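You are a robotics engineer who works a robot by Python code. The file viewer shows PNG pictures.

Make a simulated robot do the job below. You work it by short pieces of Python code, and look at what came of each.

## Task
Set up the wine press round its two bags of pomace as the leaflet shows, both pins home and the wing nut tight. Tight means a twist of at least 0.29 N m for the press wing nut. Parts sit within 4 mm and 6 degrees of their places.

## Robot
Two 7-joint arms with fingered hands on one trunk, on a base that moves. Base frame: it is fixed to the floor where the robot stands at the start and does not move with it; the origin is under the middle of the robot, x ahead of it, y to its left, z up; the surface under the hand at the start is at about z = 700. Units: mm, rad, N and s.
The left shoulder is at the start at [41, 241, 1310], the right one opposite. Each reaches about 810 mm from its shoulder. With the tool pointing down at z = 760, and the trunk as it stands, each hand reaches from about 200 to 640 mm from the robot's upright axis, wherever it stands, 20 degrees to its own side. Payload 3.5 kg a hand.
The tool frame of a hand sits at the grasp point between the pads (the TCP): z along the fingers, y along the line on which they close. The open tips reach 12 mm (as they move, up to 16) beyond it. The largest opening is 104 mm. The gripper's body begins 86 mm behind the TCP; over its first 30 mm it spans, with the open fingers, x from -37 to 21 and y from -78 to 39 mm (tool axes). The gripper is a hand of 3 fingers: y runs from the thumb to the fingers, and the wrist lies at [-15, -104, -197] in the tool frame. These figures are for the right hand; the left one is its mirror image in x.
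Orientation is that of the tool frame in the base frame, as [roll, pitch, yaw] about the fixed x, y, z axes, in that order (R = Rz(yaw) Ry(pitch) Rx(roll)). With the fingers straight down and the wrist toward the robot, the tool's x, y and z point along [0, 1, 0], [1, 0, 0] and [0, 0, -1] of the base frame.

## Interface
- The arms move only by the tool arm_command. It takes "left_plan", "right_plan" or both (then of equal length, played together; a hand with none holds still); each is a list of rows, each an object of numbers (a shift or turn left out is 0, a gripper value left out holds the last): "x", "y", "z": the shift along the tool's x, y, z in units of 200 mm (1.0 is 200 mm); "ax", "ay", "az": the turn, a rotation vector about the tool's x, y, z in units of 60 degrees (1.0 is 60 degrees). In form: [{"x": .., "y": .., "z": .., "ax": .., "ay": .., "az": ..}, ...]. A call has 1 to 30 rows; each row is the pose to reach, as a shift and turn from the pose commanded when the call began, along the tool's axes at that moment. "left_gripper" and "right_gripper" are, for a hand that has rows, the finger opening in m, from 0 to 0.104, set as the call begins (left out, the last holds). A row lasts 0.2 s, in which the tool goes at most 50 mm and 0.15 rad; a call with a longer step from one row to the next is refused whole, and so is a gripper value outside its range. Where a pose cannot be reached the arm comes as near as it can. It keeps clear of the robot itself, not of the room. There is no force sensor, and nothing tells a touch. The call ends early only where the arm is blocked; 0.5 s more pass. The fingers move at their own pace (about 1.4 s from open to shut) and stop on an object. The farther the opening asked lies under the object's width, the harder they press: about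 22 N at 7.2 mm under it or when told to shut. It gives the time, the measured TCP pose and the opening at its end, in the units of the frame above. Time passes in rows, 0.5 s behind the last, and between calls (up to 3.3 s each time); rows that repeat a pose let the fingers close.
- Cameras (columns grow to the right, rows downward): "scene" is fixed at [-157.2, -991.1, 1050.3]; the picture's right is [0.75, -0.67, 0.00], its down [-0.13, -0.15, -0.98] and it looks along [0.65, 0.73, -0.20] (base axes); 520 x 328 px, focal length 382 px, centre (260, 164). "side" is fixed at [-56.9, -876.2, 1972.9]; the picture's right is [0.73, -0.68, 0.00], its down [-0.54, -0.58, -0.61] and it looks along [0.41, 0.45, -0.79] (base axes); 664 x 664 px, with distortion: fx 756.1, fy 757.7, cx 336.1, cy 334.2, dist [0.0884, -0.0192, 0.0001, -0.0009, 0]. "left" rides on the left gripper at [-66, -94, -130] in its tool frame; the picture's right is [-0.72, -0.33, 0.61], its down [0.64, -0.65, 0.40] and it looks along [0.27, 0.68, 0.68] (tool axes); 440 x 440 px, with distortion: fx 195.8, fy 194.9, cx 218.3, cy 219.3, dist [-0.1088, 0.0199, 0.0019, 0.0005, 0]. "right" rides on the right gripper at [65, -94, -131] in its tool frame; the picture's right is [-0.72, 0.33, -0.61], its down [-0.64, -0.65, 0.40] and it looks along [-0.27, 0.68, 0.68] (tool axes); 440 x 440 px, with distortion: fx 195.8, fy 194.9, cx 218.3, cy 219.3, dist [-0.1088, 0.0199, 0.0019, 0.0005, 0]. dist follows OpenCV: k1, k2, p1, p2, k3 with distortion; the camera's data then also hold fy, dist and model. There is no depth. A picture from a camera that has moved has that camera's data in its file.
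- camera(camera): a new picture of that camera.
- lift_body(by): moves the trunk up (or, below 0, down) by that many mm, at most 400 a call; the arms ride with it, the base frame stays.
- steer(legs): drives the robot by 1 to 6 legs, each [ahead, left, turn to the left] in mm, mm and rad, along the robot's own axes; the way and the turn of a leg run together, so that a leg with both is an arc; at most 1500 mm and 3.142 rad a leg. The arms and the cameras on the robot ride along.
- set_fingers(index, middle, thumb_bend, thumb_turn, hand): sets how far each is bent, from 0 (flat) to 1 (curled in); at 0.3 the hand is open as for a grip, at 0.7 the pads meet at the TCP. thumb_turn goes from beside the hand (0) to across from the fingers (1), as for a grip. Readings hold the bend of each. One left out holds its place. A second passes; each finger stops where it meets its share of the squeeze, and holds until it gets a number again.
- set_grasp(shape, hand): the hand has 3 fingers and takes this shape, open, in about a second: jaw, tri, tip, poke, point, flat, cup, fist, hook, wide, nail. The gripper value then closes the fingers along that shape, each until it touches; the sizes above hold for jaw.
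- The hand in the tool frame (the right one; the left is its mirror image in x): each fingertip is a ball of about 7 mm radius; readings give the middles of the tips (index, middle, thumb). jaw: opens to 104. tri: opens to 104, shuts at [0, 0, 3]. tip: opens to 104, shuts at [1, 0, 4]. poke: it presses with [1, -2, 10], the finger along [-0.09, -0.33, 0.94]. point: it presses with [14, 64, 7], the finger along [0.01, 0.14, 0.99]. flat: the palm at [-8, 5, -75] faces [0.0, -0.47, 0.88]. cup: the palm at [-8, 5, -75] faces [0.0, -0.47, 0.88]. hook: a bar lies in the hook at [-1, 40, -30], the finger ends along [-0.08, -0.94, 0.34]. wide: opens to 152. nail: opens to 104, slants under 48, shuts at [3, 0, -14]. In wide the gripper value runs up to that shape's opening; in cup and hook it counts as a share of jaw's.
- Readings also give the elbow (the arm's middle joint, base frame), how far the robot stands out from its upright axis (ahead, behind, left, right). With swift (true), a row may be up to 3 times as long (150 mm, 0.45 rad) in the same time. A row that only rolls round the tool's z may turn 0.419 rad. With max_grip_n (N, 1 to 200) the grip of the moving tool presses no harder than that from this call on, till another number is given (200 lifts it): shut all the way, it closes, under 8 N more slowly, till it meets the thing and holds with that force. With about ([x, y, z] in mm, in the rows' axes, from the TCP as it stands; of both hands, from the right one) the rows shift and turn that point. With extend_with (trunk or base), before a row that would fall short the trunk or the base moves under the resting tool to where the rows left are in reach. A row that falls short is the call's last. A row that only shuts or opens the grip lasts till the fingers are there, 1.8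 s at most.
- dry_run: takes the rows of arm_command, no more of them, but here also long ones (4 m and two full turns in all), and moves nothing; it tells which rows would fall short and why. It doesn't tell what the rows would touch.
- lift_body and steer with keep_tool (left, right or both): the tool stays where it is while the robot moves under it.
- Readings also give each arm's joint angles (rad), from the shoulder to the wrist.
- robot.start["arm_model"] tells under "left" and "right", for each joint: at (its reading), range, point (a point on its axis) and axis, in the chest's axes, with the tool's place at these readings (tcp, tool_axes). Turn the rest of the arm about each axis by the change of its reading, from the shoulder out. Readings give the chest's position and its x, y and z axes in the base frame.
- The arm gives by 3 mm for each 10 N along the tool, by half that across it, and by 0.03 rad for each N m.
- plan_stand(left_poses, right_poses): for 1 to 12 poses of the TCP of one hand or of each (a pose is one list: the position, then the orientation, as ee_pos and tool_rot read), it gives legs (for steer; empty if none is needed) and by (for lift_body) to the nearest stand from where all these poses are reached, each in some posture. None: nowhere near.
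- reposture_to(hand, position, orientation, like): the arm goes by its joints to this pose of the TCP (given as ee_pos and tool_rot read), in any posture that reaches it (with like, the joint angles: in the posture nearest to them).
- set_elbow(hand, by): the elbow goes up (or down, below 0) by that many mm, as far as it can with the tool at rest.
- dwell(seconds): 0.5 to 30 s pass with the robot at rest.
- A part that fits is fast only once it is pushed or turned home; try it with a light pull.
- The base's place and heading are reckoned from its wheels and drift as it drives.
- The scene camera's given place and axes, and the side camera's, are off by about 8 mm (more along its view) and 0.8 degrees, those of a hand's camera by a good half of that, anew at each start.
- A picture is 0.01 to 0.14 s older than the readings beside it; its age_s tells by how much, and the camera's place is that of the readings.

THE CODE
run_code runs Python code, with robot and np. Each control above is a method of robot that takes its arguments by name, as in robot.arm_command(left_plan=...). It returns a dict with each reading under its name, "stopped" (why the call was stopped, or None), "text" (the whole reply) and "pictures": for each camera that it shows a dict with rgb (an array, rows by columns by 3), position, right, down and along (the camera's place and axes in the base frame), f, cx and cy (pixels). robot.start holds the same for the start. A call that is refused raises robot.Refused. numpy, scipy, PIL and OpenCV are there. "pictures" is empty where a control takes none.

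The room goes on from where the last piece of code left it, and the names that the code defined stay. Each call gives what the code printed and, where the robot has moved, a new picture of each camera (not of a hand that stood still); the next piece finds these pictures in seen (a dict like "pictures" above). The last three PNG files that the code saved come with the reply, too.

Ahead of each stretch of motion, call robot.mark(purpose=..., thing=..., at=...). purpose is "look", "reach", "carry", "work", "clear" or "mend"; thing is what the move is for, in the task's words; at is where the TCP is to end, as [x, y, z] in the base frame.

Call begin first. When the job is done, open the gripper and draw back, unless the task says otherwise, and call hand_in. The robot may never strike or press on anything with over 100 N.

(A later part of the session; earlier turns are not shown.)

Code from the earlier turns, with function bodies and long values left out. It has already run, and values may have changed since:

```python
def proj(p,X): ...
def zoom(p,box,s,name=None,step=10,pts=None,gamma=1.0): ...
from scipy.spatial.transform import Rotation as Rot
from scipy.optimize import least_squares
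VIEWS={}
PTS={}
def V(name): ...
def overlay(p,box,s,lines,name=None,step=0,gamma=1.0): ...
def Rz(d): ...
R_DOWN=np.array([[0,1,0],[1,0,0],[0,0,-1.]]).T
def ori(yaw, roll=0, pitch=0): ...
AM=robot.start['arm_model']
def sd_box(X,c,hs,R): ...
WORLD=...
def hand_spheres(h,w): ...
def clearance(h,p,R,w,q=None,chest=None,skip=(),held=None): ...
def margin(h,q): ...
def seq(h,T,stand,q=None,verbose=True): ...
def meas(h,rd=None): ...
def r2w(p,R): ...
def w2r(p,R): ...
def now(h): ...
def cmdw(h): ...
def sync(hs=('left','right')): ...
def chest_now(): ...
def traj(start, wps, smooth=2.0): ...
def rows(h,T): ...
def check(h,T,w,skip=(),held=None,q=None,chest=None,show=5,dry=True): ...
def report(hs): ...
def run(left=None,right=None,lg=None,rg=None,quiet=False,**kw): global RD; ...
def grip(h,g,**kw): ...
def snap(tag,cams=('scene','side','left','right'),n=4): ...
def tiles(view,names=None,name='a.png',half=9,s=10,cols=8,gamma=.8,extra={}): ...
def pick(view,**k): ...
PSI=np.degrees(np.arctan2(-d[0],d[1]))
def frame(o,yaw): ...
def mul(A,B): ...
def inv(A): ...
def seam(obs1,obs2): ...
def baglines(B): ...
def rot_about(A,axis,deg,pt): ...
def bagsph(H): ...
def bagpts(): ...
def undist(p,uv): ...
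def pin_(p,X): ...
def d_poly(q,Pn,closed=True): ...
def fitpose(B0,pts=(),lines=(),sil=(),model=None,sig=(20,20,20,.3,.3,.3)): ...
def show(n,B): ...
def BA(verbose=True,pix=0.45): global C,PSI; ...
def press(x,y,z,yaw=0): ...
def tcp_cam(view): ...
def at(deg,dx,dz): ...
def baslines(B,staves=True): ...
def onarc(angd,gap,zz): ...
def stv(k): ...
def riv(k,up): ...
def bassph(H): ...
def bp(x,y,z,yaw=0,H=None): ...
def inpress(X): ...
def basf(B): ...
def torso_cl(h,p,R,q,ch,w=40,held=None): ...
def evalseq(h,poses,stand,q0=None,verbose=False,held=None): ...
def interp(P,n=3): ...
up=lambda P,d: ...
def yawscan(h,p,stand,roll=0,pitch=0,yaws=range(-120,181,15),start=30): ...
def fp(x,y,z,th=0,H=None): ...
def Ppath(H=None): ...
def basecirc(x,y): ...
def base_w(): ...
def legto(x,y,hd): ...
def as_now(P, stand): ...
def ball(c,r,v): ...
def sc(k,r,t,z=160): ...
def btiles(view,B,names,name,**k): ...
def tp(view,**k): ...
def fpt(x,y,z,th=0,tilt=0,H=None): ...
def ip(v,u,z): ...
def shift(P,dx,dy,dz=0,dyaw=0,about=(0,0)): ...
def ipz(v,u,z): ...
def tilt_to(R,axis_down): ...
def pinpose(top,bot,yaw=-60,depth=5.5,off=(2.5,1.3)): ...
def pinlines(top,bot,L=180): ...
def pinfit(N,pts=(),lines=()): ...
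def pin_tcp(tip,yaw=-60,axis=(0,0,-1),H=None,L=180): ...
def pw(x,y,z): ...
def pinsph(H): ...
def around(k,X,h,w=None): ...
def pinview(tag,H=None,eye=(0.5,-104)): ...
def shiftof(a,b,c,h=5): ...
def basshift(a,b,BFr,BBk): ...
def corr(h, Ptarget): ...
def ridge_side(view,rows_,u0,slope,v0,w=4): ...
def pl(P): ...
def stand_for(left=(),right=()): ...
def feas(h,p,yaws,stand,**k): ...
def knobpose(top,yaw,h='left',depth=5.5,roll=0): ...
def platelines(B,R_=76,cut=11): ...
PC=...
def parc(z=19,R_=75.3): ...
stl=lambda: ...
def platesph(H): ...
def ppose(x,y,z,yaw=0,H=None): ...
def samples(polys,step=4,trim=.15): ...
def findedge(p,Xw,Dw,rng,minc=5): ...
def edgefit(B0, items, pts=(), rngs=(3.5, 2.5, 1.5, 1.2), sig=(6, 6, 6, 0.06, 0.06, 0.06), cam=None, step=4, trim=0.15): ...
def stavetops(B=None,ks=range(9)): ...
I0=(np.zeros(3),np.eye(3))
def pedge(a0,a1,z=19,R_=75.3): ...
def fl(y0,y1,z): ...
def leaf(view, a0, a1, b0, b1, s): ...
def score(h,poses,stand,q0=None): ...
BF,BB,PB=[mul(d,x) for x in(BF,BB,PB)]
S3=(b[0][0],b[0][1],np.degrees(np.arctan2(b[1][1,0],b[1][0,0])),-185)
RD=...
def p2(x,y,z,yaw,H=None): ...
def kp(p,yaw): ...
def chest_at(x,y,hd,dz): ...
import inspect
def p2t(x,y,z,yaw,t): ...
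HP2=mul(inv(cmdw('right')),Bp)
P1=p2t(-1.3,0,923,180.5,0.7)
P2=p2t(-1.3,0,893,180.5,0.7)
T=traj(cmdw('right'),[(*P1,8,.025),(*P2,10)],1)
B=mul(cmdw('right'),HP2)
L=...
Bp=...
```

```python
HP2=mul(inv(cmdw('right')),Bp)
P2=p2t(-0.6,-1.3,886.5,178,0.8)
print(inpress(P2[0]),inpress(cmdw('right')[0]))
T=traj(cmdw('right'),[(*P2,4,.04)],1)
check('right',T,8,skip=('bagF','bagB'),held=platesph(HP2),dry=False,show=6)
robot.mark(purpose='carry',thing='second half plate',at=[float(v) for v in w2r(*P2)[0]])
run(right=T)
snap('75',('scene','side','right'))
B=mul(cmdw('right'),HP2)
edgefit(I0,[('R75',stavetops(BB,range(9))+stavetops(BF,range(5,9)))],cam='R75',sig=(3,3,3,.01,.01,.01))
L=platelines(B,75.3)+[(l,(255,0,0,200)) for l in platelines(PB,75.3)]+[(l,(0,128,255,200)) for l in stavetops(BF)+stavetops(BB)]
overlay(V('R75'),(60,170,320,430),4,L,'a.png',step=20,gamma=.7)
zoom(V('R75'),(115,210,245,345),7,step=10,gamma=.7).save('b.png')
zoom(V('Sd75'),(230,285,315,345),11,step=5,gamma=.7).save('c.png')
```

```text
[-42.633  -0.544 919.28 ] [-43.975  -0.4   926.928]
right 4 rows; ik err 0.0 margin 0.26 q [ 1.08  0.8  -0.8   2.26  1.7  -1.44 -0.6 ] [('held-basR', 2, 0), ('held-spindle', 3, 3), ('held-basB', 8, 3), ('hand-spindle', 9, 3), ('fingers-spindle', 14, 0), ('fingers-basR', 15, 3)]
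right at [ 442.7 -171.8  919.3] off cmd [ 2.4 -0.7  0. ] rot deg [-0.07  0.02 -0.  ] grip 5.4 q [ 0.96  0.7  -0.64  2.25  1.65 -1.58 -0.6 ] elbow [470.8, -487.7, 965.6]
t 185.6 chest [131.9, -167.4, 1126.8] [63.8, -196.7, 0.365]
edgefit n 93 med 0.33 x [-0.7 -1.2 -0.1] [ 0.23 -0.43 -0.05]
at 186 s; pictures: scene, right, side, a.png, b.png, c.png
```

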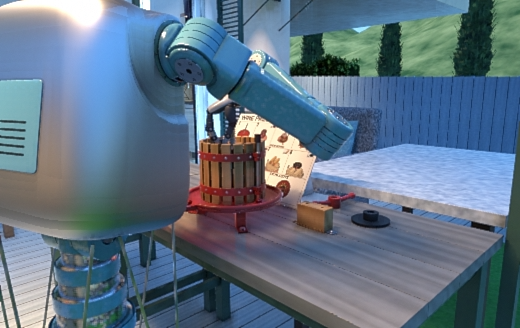

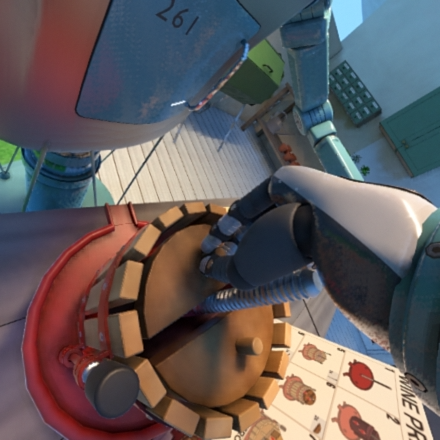

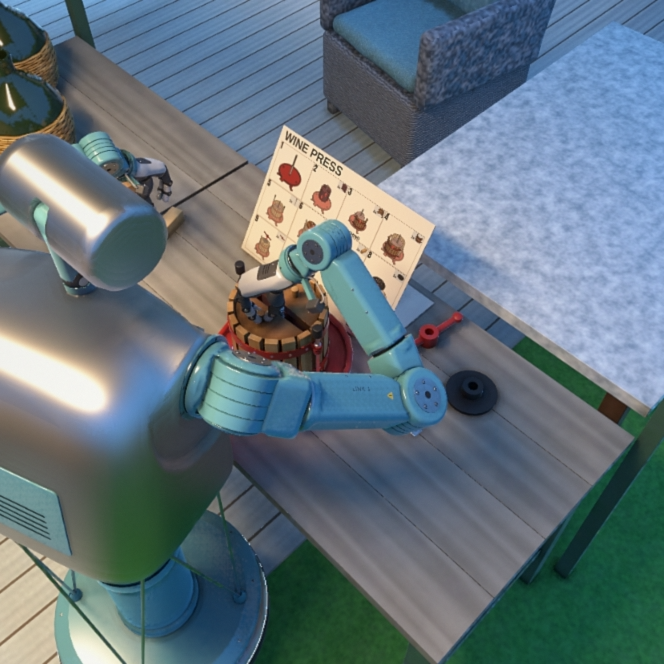

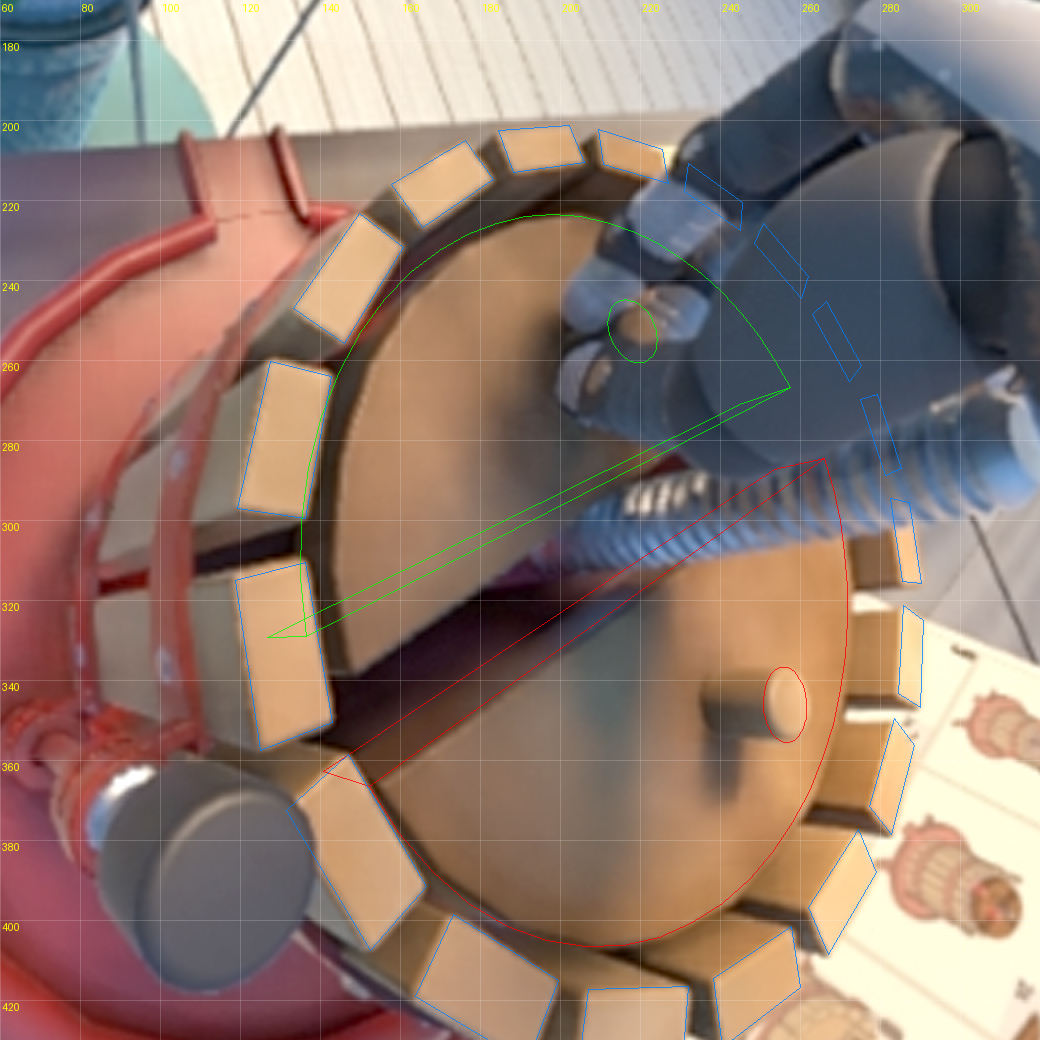

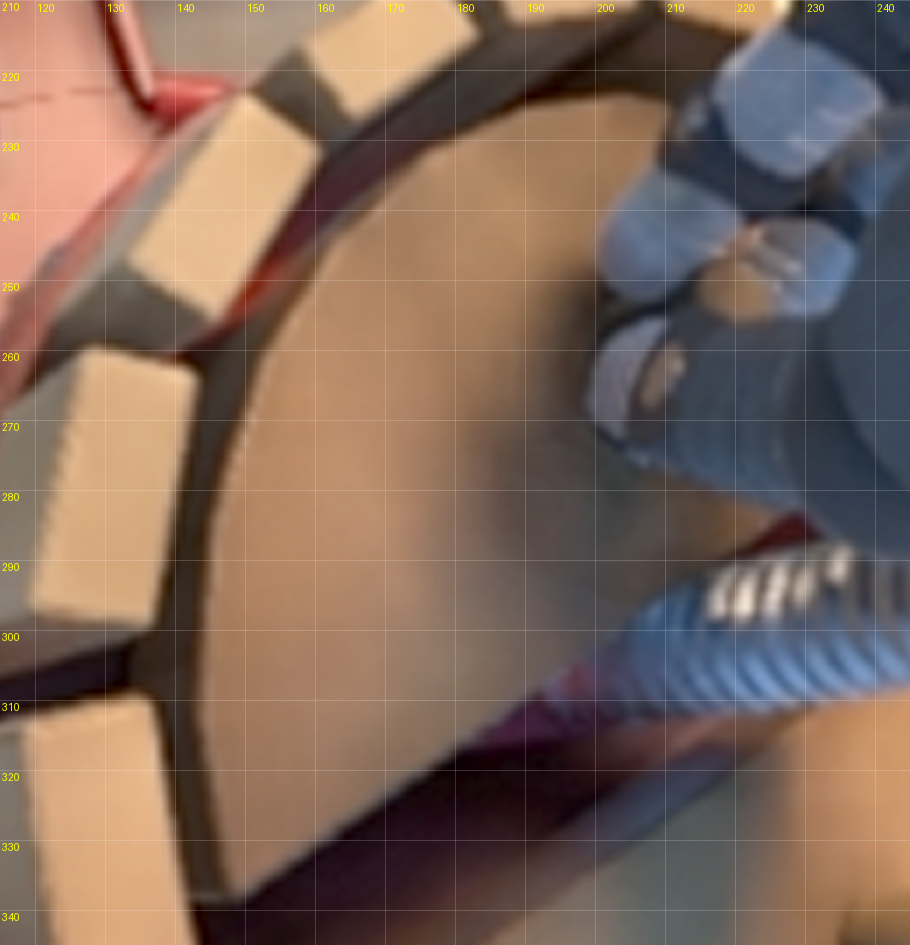

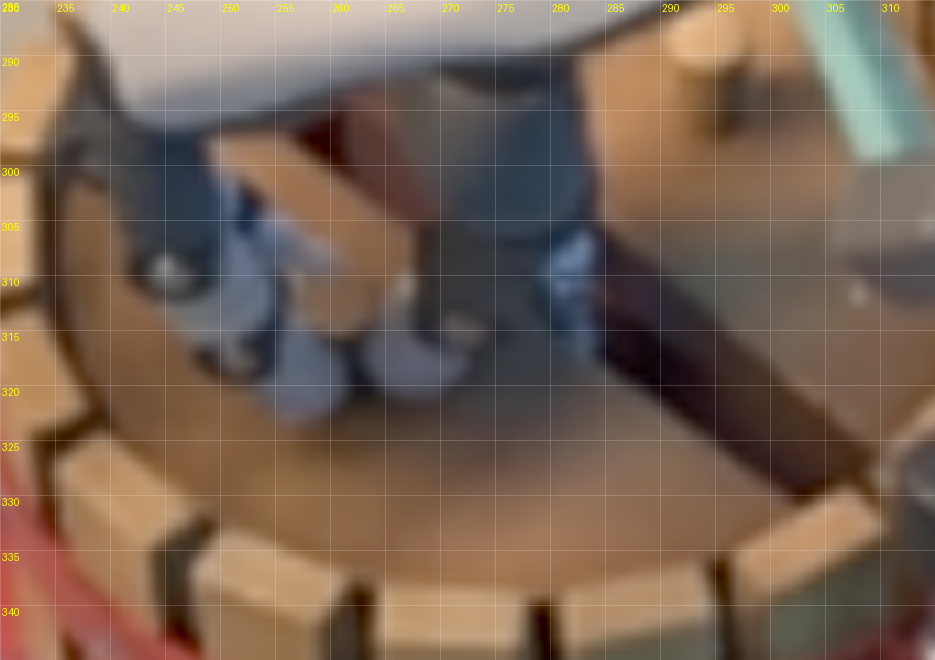

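```python
Bp=fitpose(B,pts=[('R75',PC['Bt'],(148,339)),('Sd75',PC['K'],(260.7,312.5))],
  lines=[('R75',fl(-74,74,19),[(160,331),(180,317.3),(200,302.5),(220,289),(227,283.7)]),('R75',pedge(-81,81),[(143.6,312),(145.3,283),(153,260),(165,241),(180,229),(200,223.6)]),('Sd75',pedge(-81,81),[(236.7,315),(235.3,307)]),('Sd75',fl(-74,74,19),[(257,298),(265,303.7),(288,320.3),(300,329.5)])],sig=(5,5,5,.06,.06,.3))
print(inpress(Bp[0]),Rot.from_matrix(Rz(-PSI)@Bp[1]).as_euler('xyz',degrees=True),'knob fit',inpress(Bp[1]@PC['K']+Bp[0]),'pred',inpress(B[1]@PC['K']+B[0]))
overlay(V('R75'),(90,190,330,430),4,platelines(Bp,75.3),'a.png',gamma=.7)
overlay(V('Sd75'),(230,275,325,345),10,platelines(Bp,75.3),'b.png',gamma=.7)
zoom(V('S75'),(195,120,270,165),13,step=5,gamma=.7).save('c.png')
for k in PC: print(k,inpress(Bp[1]@PC[k]+Bp[0]))
print(RD['right_fingertips'])
```

```text
res [ 0.1  0.   0.  -0.1 -0.1 -0.3  0.3 -0.3 -0.1 -0.2  0.1 -0.2  0.2  0.3 -0.2 -0.2  0.4  0.1 -0.  -0.   0.4]
[  0.688   3.772 889.796] [  -0.51     2.212 -176.134] knob fit [-40.67    0.63  927.222] pred [-41.116   0.115 924.938]
At [-16.048  77.139 909.019]
Ab [-15.327  77.357 890.034]
Bt [ -5.951 -71.513 907.695]
Bb [ -5.231 -71.295 888.71 ]
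K [-40.67    0.63  927.222]
[[6.2, 6.0, 2.6], [-12.7, 8.9, 2.8], [-1.6, -10.1, 2.2]]
at 186 s; pictures: a.png, b.png, c.png
```

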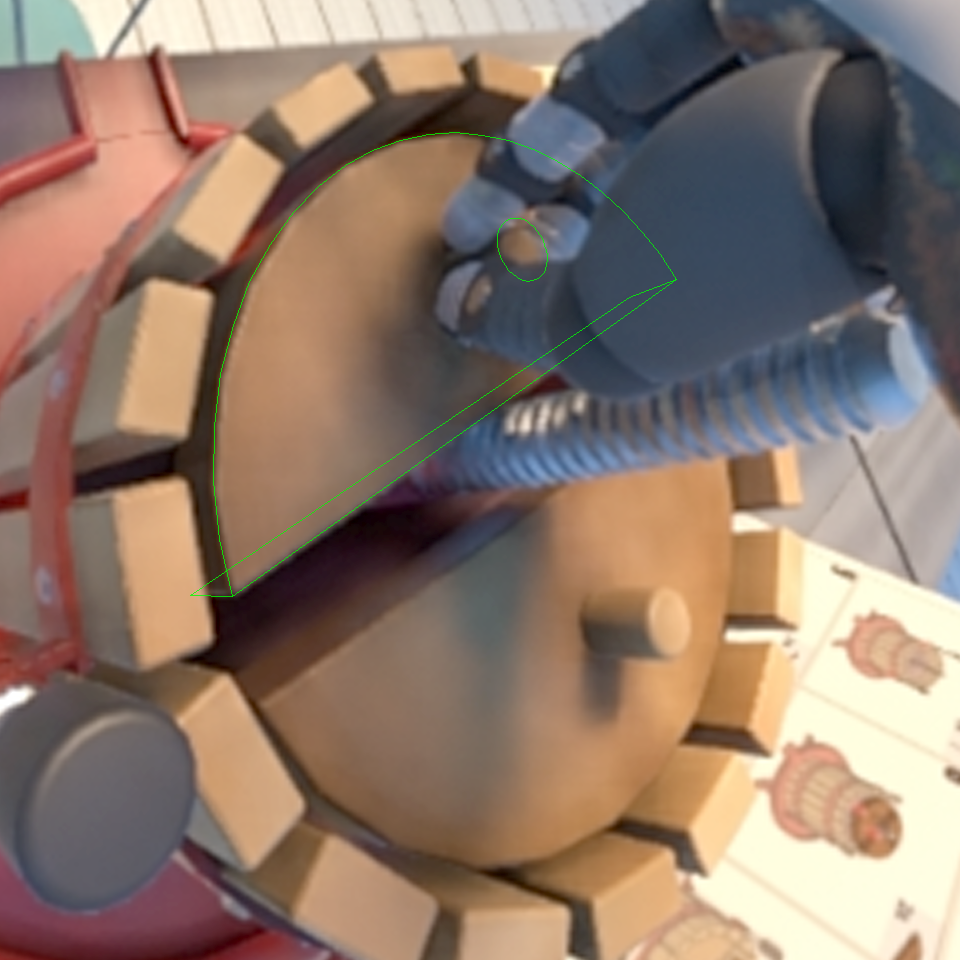

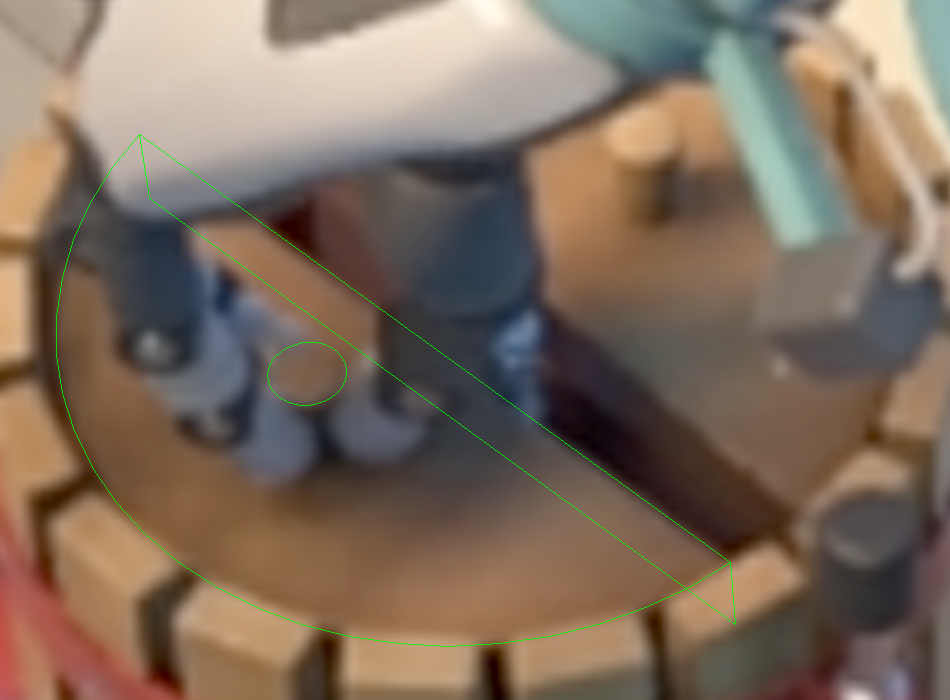

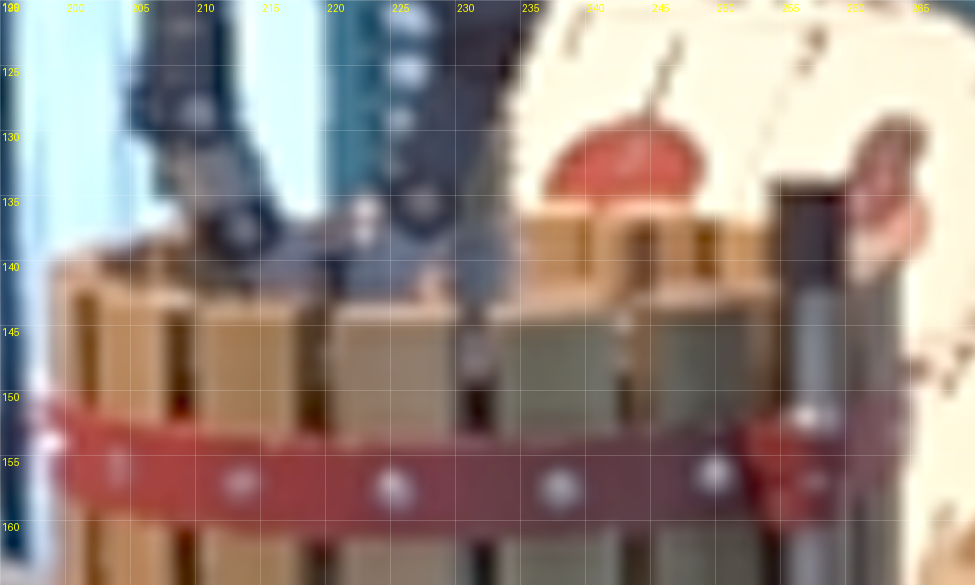

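```python
HP2=mul(inv(cmdw('right')),Bp)
Pc=cmdw('right'); print(Rot.from_matrix(Pc[1]@R_DOWN.T).as_euler('xyz',degrees=True))
kn=inpress(Bp[1]@PC['K']+Bp[0])
for dyaw in (0,-2,-4,-6):
    P=shift(Pc,-1,-1.3,0,dyaw,about=kn[:2])
    H,nf=hand_spheres('right',8); Hh=np.c_[H[:,:3]@P[1].T+P[0],H[:,3]]; d=WORLD['spindle'](Hh[:,:3])-Hh[:,3]; i=np.argsort(d)[:3]
    print(dyaw,d[i].round(1),H[i].round(0).tolist(),inpress(Hh[i[0],:3]))
zoom(V('S75'),(190,80,270,150),12,step=10,gamma=.7).save('c.png')
```

```text
[ -2.807  -2.423 128.057]
0 [ 9.8  9.8 11.7] [[-22.0, -10.0, -98.0, 18.0], [-22.0, -10.0, -98.0, 18.0], [-22.0, 3.0, -92.0, 17.0]] [ -21.397   -3.054 1017.729]
-2 [ 9.9  9.9 11.4] [[-22.0, -10.0, -98.0, 18.0], [-22.0, -10.0, -98.0, 18.0], [-22.0, 3.0, -92.0, 17.0]] [ -21.493   -3.761 1017.729]
-4 [10.  10.  11.1] [[-22.0, -10.0, -98.0, 18.0], [-22.0, -10.0, -98.0, 18.0], [-22.0, 3.0, -92.0, 17.0]] [ -21.613   -4.463 1017.729]
-6 [10.1 10.1 10.9] [[-22.0, -10.0, -98.0, 18.0], [-22.0, -10.0, -98.0, 18.0], [-22.0, 3.0, -92.0, 17.0]] [ -21.758   -5.16  1017.729]
at 186 s; pictures: c.png
```

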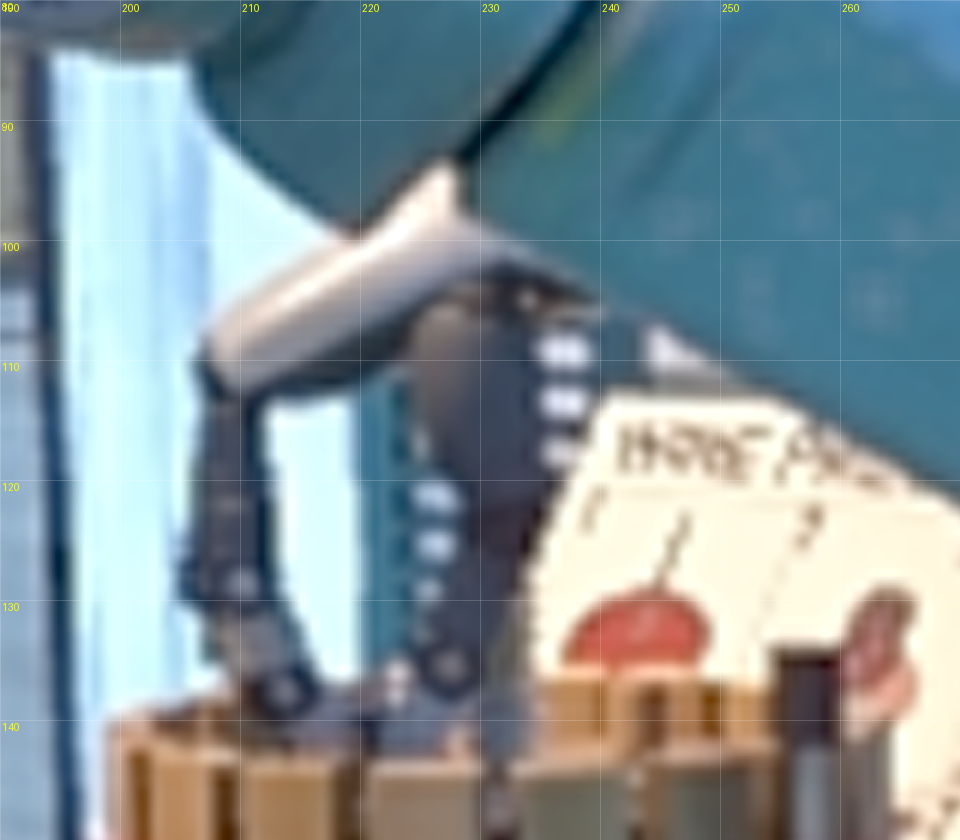

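```python
T=[shift(Pc,-.4,-.6,2.5,-1.5,about=kn[:2]),shift(Pc,-.8,-1.2,2.5,-4,about=kn[:2]),shift(Pc,-.8,-1.2,1.5,-5,about=kn[:2]),shift(Pc,-.8,-1.2,-1.5,-5,about=kn[:2])]
robot.mark(purpose='carry',thing='second half plate',at=[float(v) for v in w2r(*T[-1])[0]])
run(right=T)
snap('76',('scene','side','right'))
B=mul(cmdw('right'),HP2)
edgefit(I0,[('R76',stavetops(BB,range(9))+stavetops(BF,range(5,9)))],cam='R76',sig=(3,3,3,.01,.01,.01))
overlay(V('R76'),(115,210,245,355),7,platelines(B,75.3),'b.png',step=10,gamma=.7)
overlay(V('Sd76'),(230,285,315,345),11,platelines(B,75.3),'c.png',step=5,gamma=.7)
print(RD['right_fingertips'])
```

```text
right at [ 441.7 -172.8  919.9] off cmd [ 2.3 -0.7  2.1] rot deg [ 0.05 -0.04  0.19] grip 6.3 q [ 0.94  0.73 -0.63  2.29  1.61 -1.55 -0.52] elbow [470.9, -499.8, 966.5]
t 186.7 chest [131.7, -167.5, 1126.9] [63.8, -196.7, 0.365]
edgefit n 95 med 0.31 x [-1.3 -0.6  0. ] [ 0.24 -0.02  0.08]
[[5.3, 7.0, 2.7], [-12.7, 8.9, 2.8], [-1.0, -9.8, 2.1]]
at 187 s; pictures: scene, right, side, b.png, c.png
```

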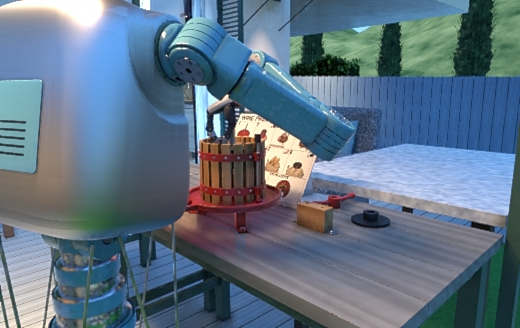

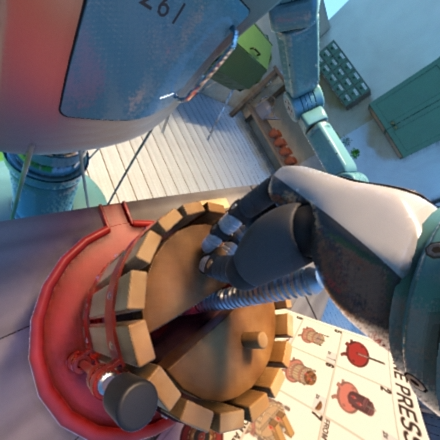

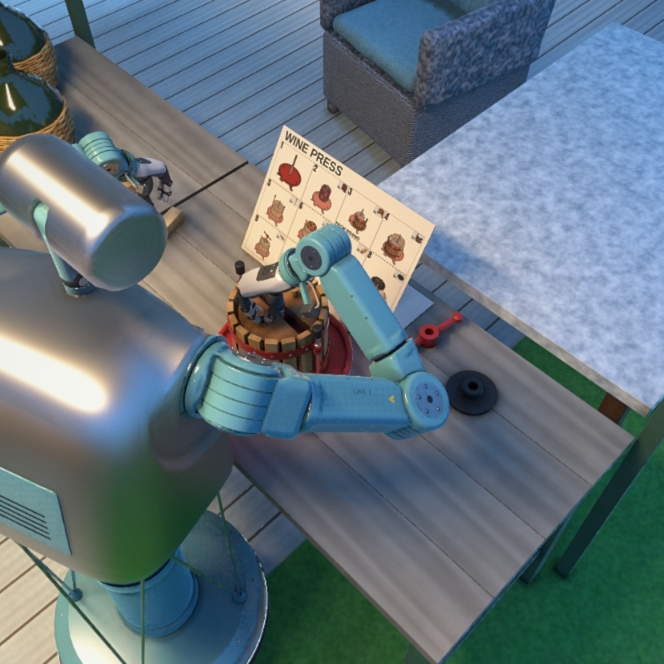

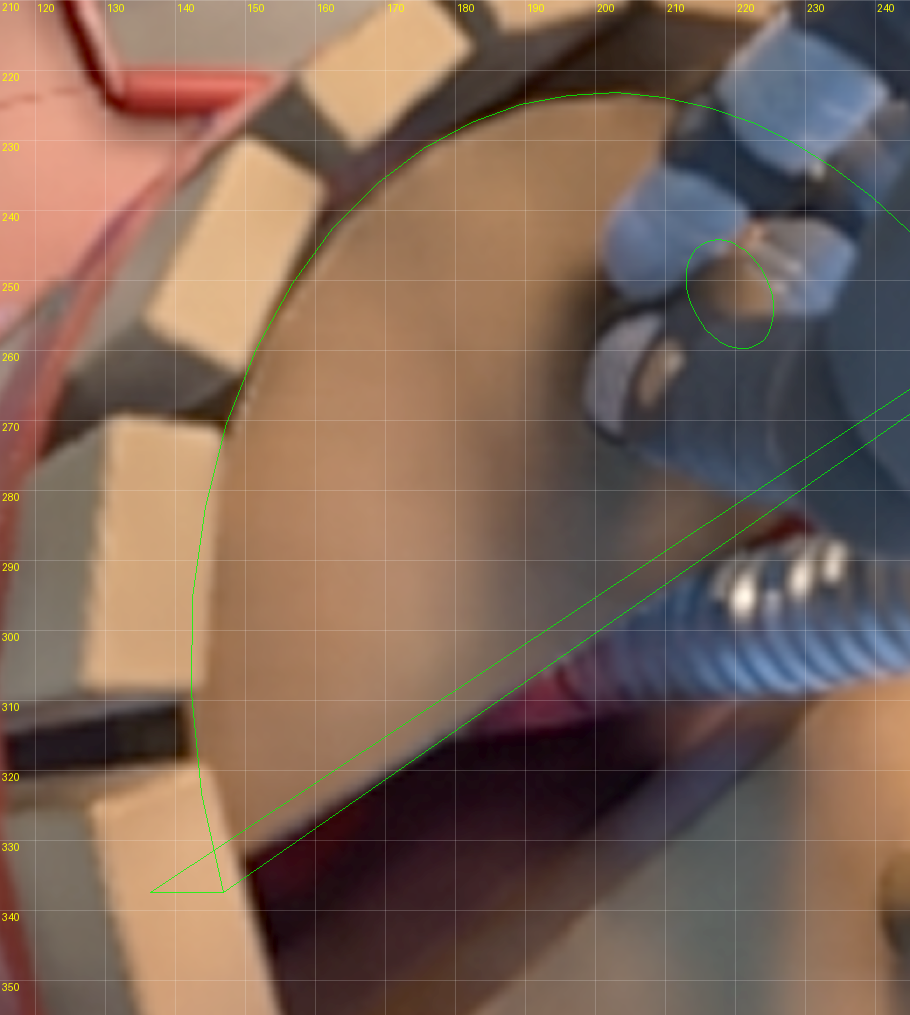

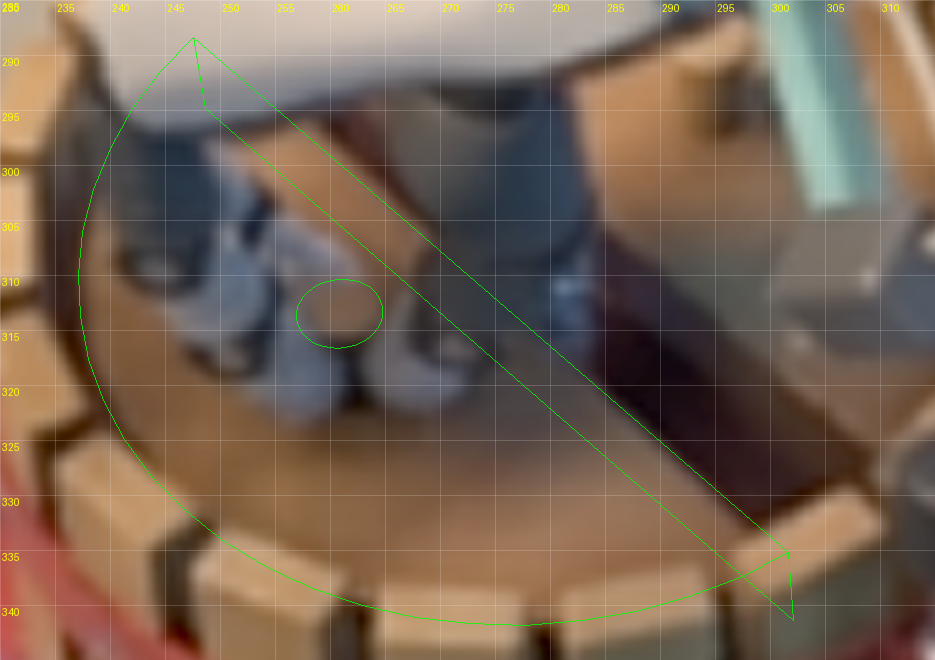

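```python
Bp=fitpose(B,pts=[('Sd76',PC['K'],(261,313))],
  lines=[('R76',fl(-74,74,19),[(150,332.3),(170,319),(190,306.3),(220,287.5),(227,283.5)]),('R76',pedge(-81,81),[(147.5,272),(153,258),(165,240.5),(180,228.5),(200,223.5)]),('Sd76',pedge(-81,81),[(237,308),(238.3,318)]),('Sd76',fl(-74,74,19),[(259,296.3),(268,305),(287,323),(298,333)])],sig=(5,5,3,.04,.04,.3))
print(inpress(Bp[0]),Rot.from_matrix(Rz(-PSI)@Bp[1]).as_euler('xyz',degrees=True),'knob fit',inpress(Bp[1]@PC['K']+Bp[0]))
# opening check
Pn=now('right')
for w in (20,24,28):
    check('right',[Pn,(Pn[0]+[0,0,15],Pn[1]),(Pn[0]+[0,0,40],Pn[1]),(Pn[0]+[0,0,80],Pn[1])],w,skip=('bagF','bagB'),dry=False,show=3)
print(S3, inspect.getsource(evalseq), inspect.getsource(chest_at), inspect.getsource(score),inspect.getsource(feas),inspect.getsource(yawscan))
```

```text
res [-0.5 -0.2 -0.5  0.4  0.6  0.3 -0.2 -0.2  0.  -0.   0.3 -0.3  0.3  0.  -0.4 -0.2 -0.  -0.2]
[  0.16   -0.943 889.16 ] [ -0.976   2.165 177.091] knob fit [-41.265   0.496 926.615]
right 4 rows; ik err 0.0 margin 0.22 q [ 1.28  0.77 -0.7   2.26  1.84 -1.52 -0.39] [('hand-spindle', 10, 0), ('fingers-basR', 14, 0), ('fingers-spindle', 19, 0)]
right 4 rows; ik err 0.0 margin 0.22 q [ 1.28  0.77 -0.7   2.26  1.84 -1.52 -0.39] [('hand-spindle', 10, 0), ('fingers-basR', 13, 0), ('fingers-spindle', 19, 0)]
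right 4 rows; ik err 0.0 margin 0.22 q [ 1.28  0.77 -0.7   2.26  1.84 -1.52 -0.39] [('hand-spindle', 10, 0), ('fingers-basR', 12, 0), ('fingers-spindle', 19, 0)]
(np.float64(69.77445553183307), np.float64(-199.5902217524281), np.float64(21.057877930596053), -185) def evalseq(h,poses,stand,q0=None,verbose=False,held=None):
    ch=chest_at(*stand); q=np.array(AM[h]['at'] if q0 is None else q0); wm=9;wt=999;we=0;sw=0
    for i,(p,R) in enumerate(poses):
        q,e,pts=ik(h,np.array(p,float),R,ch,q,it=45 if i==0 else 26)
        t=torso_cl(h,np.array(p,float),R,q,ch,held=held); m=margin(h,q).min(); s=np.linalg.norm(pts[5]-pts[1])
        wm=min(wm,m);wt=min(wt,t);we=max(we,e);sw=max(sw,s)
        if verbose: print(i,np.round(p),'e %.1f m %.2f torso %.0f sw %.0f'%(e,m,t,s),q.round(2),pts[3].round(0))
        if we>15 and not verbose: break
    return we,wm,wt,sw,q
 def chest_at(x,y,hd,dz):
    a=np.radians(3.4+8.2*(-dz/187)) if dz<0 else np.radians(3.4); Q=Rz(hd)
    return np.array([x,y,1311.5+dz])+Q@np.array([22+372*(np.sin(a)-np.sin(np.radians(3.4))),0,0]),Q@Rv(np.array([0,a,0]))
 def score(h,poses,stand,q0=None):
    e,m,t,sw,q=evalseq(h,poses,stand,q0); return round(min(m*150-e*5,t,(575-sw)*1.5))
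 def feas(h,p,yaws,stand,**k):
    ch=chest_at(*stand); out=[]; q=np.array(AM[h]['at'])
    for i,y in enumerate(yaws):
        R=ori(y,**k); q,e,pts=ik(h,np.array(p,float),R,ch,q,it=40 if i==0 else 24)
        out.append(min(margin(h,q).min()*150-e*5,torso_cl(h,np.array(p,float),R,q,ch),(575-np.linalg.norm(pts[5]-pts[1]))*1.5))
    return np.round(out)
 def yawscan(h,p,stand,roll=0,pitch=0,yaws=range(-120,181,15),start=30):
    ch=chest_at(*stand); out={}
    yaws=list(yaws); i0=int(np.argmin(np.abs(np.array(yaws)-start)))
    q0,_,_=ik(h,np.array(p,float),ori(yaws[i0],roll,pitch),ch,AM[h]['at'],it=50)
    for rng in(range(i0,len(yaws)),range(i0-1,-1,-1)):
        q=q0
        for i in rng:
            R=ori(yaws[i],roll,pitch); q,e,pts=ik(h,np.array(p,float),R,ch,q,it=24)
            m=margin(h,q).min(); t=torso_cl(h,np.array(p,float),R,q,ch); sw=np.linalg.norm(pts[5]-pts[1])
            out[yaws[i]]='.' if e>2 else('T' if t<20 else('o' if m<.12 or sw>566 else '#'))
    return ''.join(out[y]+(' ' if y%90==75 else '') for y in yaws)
at 187 s; pictures: none, as the robot has not moved
```

```python
PF=Bp
import itertools,time
def bplace(sy,yaw,roll,z=935): return (pw(0,sy*28.7,z),ori(yaw+PSI,roll))
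t0=time.time()
for dz in (-185,-140,-100,-70,-40,0):
    st=S3[:3]+(dz,)
    out=[]
    for roll in (-30,-15,0,15,30):
        a=score('left',[bplace(1,0,roll,1020),bplace(1,0,roll)],st); b=score('left',[bplace(-1,0,roll,1020),bplace(-1,0,roll)],st)
        c=score('left',[((538.5,315,730),ori(19.5,roll))],st); d=score('left',[((334,80,730),ori(-88,roll))],st)
        out.append(f'r{roll}: pl {a},{b} b2 {c} b1 {d}')
    print(dz,' | '.join(out))
print(time.time()-t0)
```

```text
-185 r-30: pl 49,42 b2 84 b1 58 | r-15: pl -276,-181 b2 102 b1 69 | r0: pl -410,32 b2 100 b1 75 | r15: pl -513,8 b2 97 b1 52 | r30: pl -577,-121 b2 93 b1 39
-140 r-30: pl 54,54 b2 36 b1 54 | r-15: pl -102,46 b2 76 b1 70 | r0: pl -226,-194 b2 97 b1 89 | r15: pl -326,8 b2 95 b1 77 | r30: pl -399,-112 b2 91 b1 65
-100 r-30: pl 61,61 b2 -9 b1 50 | r-15: pl 33,40 b2 31 b1 71 | r0: pl -55,-38 b2 57 b1 94 | r15: pl -157,12 b2 66 b1 102 | r30: pl -242,-96 b2 56 b1 90
-70 r-30: pl 67,61 b2 -88 b1 40 | r-15: pl 39,43 b2 -4 b1 73 | r0: pl 8,20 b2 22 b1 99 | r15: pl -29,-66 b2 30 b1 122 | r30: pl -126,-82 b2 20 b1 111
-40 r-30: pl 73,59 b2 -219 b1 1 | r-15: pl 49,45 b2 -106 b1 73 | r0: pl 21,26 b2 -12 b1 105 | r15: pl 5,10 b2 -6 b1 144 | r30: pl -25,-141 b2 -11 b1 133
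0 r-30: pl 65,51 b2 -446 b1 -123 | r-15: pl 60,45 b2 -480 b1 19 | r0: pl 40,27 b2 -186 b1 80 | r15: pl 8,11 b2 -178 b1 123 | r30: pl -24,-149 b2 -245 b1 125
6.085815668106079
at 187 s; pictures: none, as the robot has not moved
```

```python
for dz in (-185,-100,-60,0,60):
    st=S3[:3]+(dz,)
    for roll in (-15,0):
        print('dz',dz,'roll',roll); evalseq('left',[bplace(-1,0,roll,1030),bplace(-1,0,roll)],st,verbose=True,q0=RD['left_joint angles'])
print(AM['left']['range'])
for roll in (-30,-20,-10,0,10):
  for sy in (1,-1):
    P=bplace(sy,0,roll); c=clearance('left',P[0],P[1],116,skip=('bagF','bagB','blk1','blk2'))
    print(roll,sy,[(k[0]+'-'+k[1],round(v)) for k,v in sorted(c.items(),key=lambda a:a[1])[:4]])
```

```text
dz -185 roll -15
0 [ 484. -198. 1030.] e 0.0 m 0.41 torso 34 sw 375 [ 1.95  0.01 -1.39  1.94  1.15 -1.47  1.71] [ 356.  142. 1182.]
1 [ 484. -198.  935.] e 0.0 m 0.41 torso 35 sw 363 [ 1.8   0.01 -1.6   2.    0.91 -1.38  1.81] [ 361.  144. 1131.]
dz -185 roll 0
0 [ 484. -198. 1030.] e 0.0 m 0.27 torso 32 sw 407 [ 2.18 -0.13 -1.51  1.8   1.32 -1.51  1.63] [ 348.   92. 1240.]
1 [ 484. -198.  935.] e 0.0 m 0.23 torso 32 sw 393 [ 2.01 -0.17 -1.7   1.86  1.11 -1.44  1.77] [ 365.   88. 1189.]
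dz -100 roll -15
0 [ 484. -198. 1030.] e 0.0 m 0.42 torso 57 sw 377 [ 1.56  0.02 -1.43  1.93  0.84 -1.5   1.6 ] [ 336.  137. 1168.]
1 [ 484. -198.  935.] e 0.0 m 0.45 torso 57 sw 387 [ 1.39  0.04 -1.6   1.89  0.62 -1.37  1.63] [ 322.  139. 1113.]
dz -100 roll 0
0 [ 484. -198. 1030.] e 0.0 m 0.27 torso 54 sw 406 [ 1.77 -0.13 -1.56  1.8   0.99 -1.58  1.59] [ 348.   92. 1227.]
1 [ 484. -198.  935.] e 0.0 m 0.26 torso 54 sw 413 [ 1.59 -0.14 -1.74  1.77  0.78 -1.48  1.66] [ 347.   89. 1171.]
dz -60 roll -15
0 [ 484. -198. 1030.] e 0.0 m 0.43 torso 68 sw 386 [ 1.36  0.03 -1.42  1.89  0.69 -1.49  1.51] [ 315.  132. 1161.]
1 [ 484. -198.  935.] e 0.0 m 0.46 torso 68 sw 405 [ 1.19  0.05 -1.56  1.8   0.49 -1.33  1.52] [ 293.  131. 1109.]
dz -60 roll 0
0 [ 484. -198. 1030.] e 0.0 m 0.28 torso 65 sw 413 [ 1.56 -0.12 -1.55  1.77  0.82 -1.6   1.52] [ 336.   90. 1215.]
1 [ 484. -198.  935.] e 0.0 m 0.28 torso 65 sw 428 [ 1.38 -0.12 -1.71  1.69  0.62 -1.48  1.56] [ 325.   87. 1159.]
dz 0 roll -15
0 [ 484. -198. 1030.] e 0.0 m 0.44 torso 85 sw 407 [ 1.1   0.04 -1.39  1.8   0.51 -1.41  1.37] [ 275.  119. 1163.]
1 [ 484. -198.  935.] e 0.0 m 0.45 torso 85 sw 439 [ 0.94  0.05 -1.49  1.64  0.34 -1.21  1.37] [ 247.  112. 1120.]
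dz 0 roll 0
0 [ 484. -198. 1030.] e 0.0 m 0.29 torso 81 sw 430 [ 1.25 -0.11 -1.52  1.68  0.57 -1.58  1.37] [ 302.   82. 1202.]
1 [ 484. -198.  935.] e 0.0 m 0.30 torso 81 sw 458 [ 1.08 -0.1  -1.63  1.53  0.39 -1.41  1.38] [ 279.   75. 1153.]
dz 60 roll -15
0 [ 484. -198. 1030.] e 0.0 m 0.44 torso 85 sw 425 [ 0.92  0.04 -1.38  1.71  0.35 -1.32  1.28] [ 246.  108. 1177.]
1 [ 484. -198.  935.] e 0.0 m 0.43 torso 76 sw 468 [ 0.78  0.03 -1.44  1.48  0.21 -1.07  1.28] [ 218.   93. 1145.]
dz 60 roll 0
0 [ 484. -198. 1030.] e 0.0 m 0.30 torso 79 sw 446 [ 1.02 -0.11 -1.49  1.6   0.35 -1.53  1.26] [ 273.   72. 1203.]
1 [ 484. -198.  935.] e 0.0 m 0.29 torso 65 sw 484 [ 0.86 -0.12 -1.56  1.38  0.19 -1.3   1.27] [ 245.   57. 1165.]
[[-1.15192, 2.96706], [-0.40143, 2.56563], [-2.56563, 2.56563], [0.03491, 2.51327], [-2.86234, 2.86234], [-2.00713, 2.00713], [-3.00197, 3.00197]]
-30 1 [('fingers-basB', -1), ('fingers-basR', 9), ('hand-pinL', 42), ('fingers-spindle', 47)]
-30 -1 [('fingers-basB', 3), ('hand-spindle', 6), ('fingers-basR', 9), ('fingers-spindle', 16)]
-20 1 [('fingers-basB', 0), ('fingers-basR', 9), ('hand-spindle', 37), ('fingers-spindle', 38)]
-20 -1 [('fingers-basB', 4), ('hand-spindle', 6), ('fingers-basR', 9), ('fingers-spindle', 17)]
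-10 1 [('fingers-basB', 1), ('fingers-basR', 9), ('hand-spindle', 27), ('fingers-spindle', 30)]
-10 -1 [('fingers-basB', 5), ('fingers-basR', 9), ('hand-spindle', 9), ('fingers-spindle', 18)]
0 1 [('fingers-basB', 3), ('fingers-basR', 9), ('hand-spindle', 18), ('fingers-spindle', 23)]
0 -1 [('fingers-basB', 4), ('fingers-basR', 9), ('hand-spindle', 14), ('fingers-spindle', 21)]
10 1 [('fingers-basB', 5), ('fingers-basR', 8), ('hand-spindle', 12), ('fingers-spindle', 18)]
10 -1 [('fingers-basB', 4), ('fingers-basR', 9), ('hand-spindle', 20), ('fingers-spindle', 27)]
at 187 s; pictures: none, as the robot has not moved
```

```python
snap('76',('left',))
BL,BW,BH=116,28,33
def boxl(B,L=None,W=None,H=None):
    L=(L or BL)/2;W=(W or BW)/2;H=H or BH
    r=np.array([[-L,-W,0],[L,-W,0],[L,W,0],[-L,W,0],[-L,-W,0]],float); ls=[r,r+[0,0,H]]+[np.array([p,p+[0,0,H]]) for p in r[:4]]
    return [l@B[1].T+B[0] for l in ls]
K2=frame((538.5,315,701.3),19.5);K1=frame((334,80,701.3),92)
overlay(V('L76'),around('L76',K2[0]+[0,0,16],60),8,boxl(K2),'a.png',step=10)
print([ (k,proj(V(k),K1[0])[0].round(0)) for k in VIEWS if k[0] in 'LR' and 0<proj(V(k),K1[0])[0][0]<440 and 0<proj(V(k),K1[0])[0][1]<440 and (K1[0]-V(k)['position'])@V(k)['along']>50 and np.linalg.norm(K1[0]-V(k)['position'])<420])
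print([k for k in PTS])
zoom(V('L76'),(0,0,440,440),2).save('b.png')
```

```text
[('L3', array([265., 198.])), ('L4', array([263., 197.])), ('L5', array([269., 203.])), ('L6', array([258., 192.])), ('L7', array([264., 201.])), ('L8', array([264., 201.])), ('L17', array([420., 336.])), ('L20', array([420., 337.])), ('L21', array([420., 337.])), ('L22', array([420., 337.])), ('L23', array([420., 337.])), ('L24', array([420., 337.])), ('L26', array([434., 345.])), ('L27', array([434., 346.])), ('L28', array([418., 335.])), ('L29', array([418., 335.])), ('L43', array([392., 153.]))]
['tip', 'sockL', 'sockR', 'BR', 'hub', 'ballN', 'ballF', 'ph1', 'ph2', 'fa', 'p1L', 'p1R', 'i8', 'd8', 'sb', 'TR', 'BL', 'i2', 's1', 'eRnu', 'eRnl', 'b1fl', 'b1fr', 'b1nr', 'b1nl', 'TL', 'blue', 'red', 'cork', 'air', 'g1n', 'k1', 'bolt', 'h1', 'h2', 'hnr', 'hnrb', 'hnl', 'hfr', 'k2', 'p2R', 'tfr', 'g1f', 'thR0', 'thL0', 'disc', 'eRfu', 'tnr', 'bRu', 'bLl', 'bRl', 'bLu']
at 187 s; pictures: a.png, b.png
```

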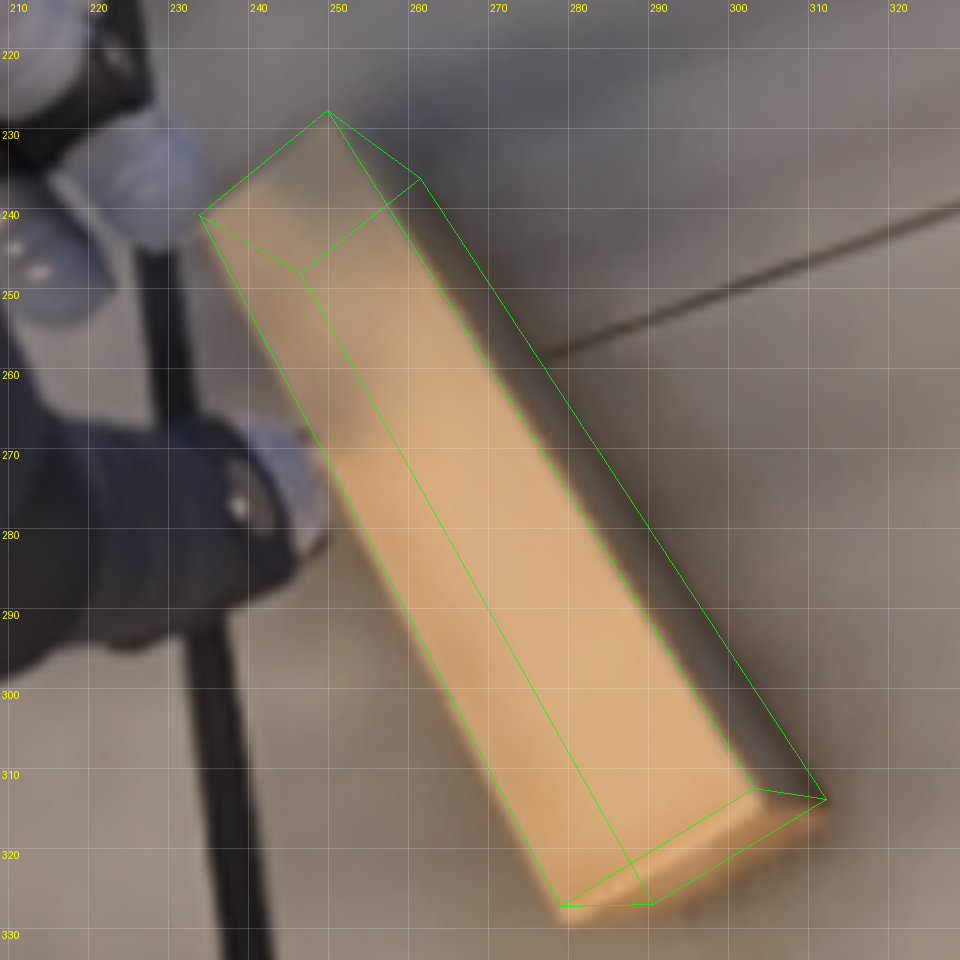

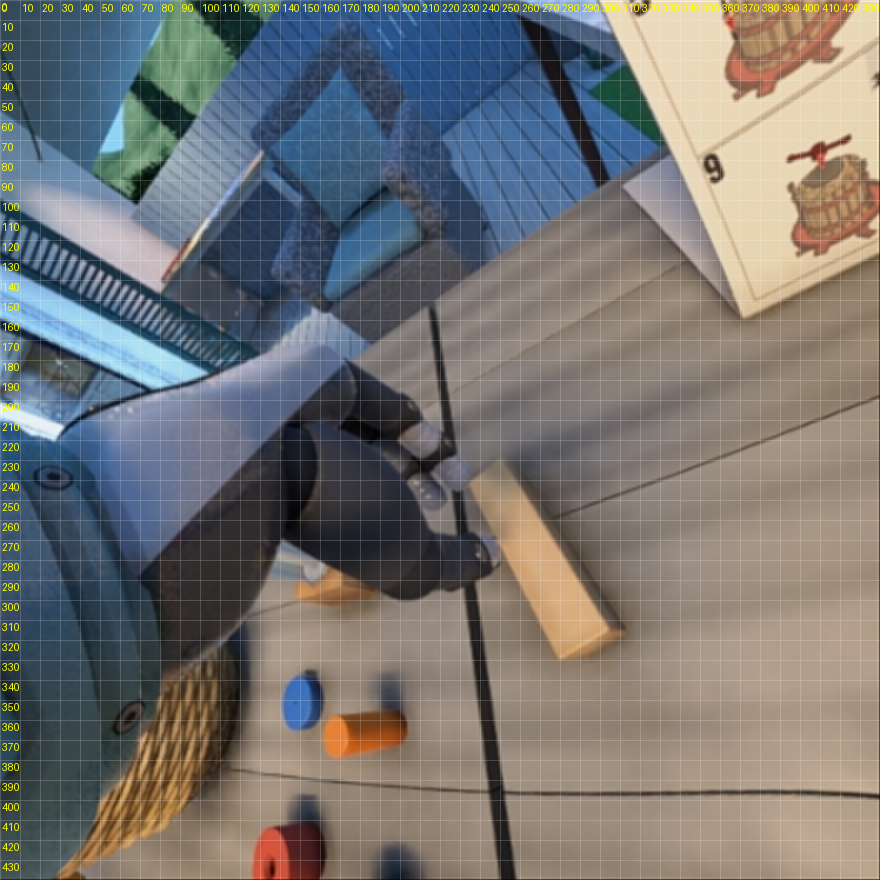

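```python
def fitblock(B0,picks,free=True):
    def mk(x): return frame((B0[0][0]+x[0],B0[0][1]+x[1],B0[0][2]+x[6]),np.degrees(np.arctan2(B0[1][1,0],B0[1][0,0]))+x[2])
    def f(x):
        B=mk(x);r=[]
        for v,(sx,sy,sz),u in picks: r+=list(proj(V(v),B[1]@np.array([sx*(BL+x[3])/2,sy*(BW+x[4])/2,sz*(BH+x[5])])+B[0])[0]-u)
        return np.r_[r,.5*x/np.array([10,10,10,3 if free else .01,2 if free else .01,2 if free else .01,1])]
    s=least_squares(f,np.zeros(7)); print(s.x.round(1),s.fun[:-7].round(1)); return mk(s.x)
K2=fitblock(K2,[('L76',(1,1,1),(233.5,241.8)),('L76',(1,-1,1),(249.6,228.8)),('L76',(-1,-1,1),(304.5,315)),('L76',(-1,1,1),(279.5,330)),('L76',(-1,-1,0),(313,316.5))])
print(K2[0],np.degrees(np.arctan2(K2[1][1,0],K2[1][0,0])))
for k in ('b1fl','b1fr','b1nr','b1nl'): print(k,PTS[k])
g=(K2[0]+[0,0,29],ori(19.5,-8))
P=bplace(-1,0,-8,936)
long=[(g[0]+[0,0,40],g[1]),g,(g[0]+[-20,-30,150],g[1]),(pw(0,130,1010),ori(8,-8)),(pw(0,0,1040),P[1]),(P[0]+[0,0,90],P[1]),P]
r=robot.dry_run(left_plan=rows('left',long)); print(r['text'][:900])
```

```text
[-1.8  0.3  0.2  1.5  0.3 -0.2  0.1] [ 0.   0.2  0.1 -0.2 -0.3  0.2  0.1  0.1  0.2 -0.3]
[536.725 315.309 701.382] 19.65532195393143
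b1fl [348.091 140.088 734.519]
b1fr [347.979  22.759 734.418]
b1nr [318.759  22.952 734.28 ]
b1nl [319.618 140.596 734.311]
left hand would fall short: row 7 (row 7: the arm would meet the other arm; short by 80.0 mm and 0.0 rad; another posture of the arm reaches the last pose; with extend_with the robot looks for a place from which the rows are in reach)
left fingertips at the last pose, as now bent (base frame): [[498.0, -204.0, 929.0], [498.0, -187.0, 926.0], [459.0, -199.0, 929.0]]
at 187 s; pictures: scene, side
```

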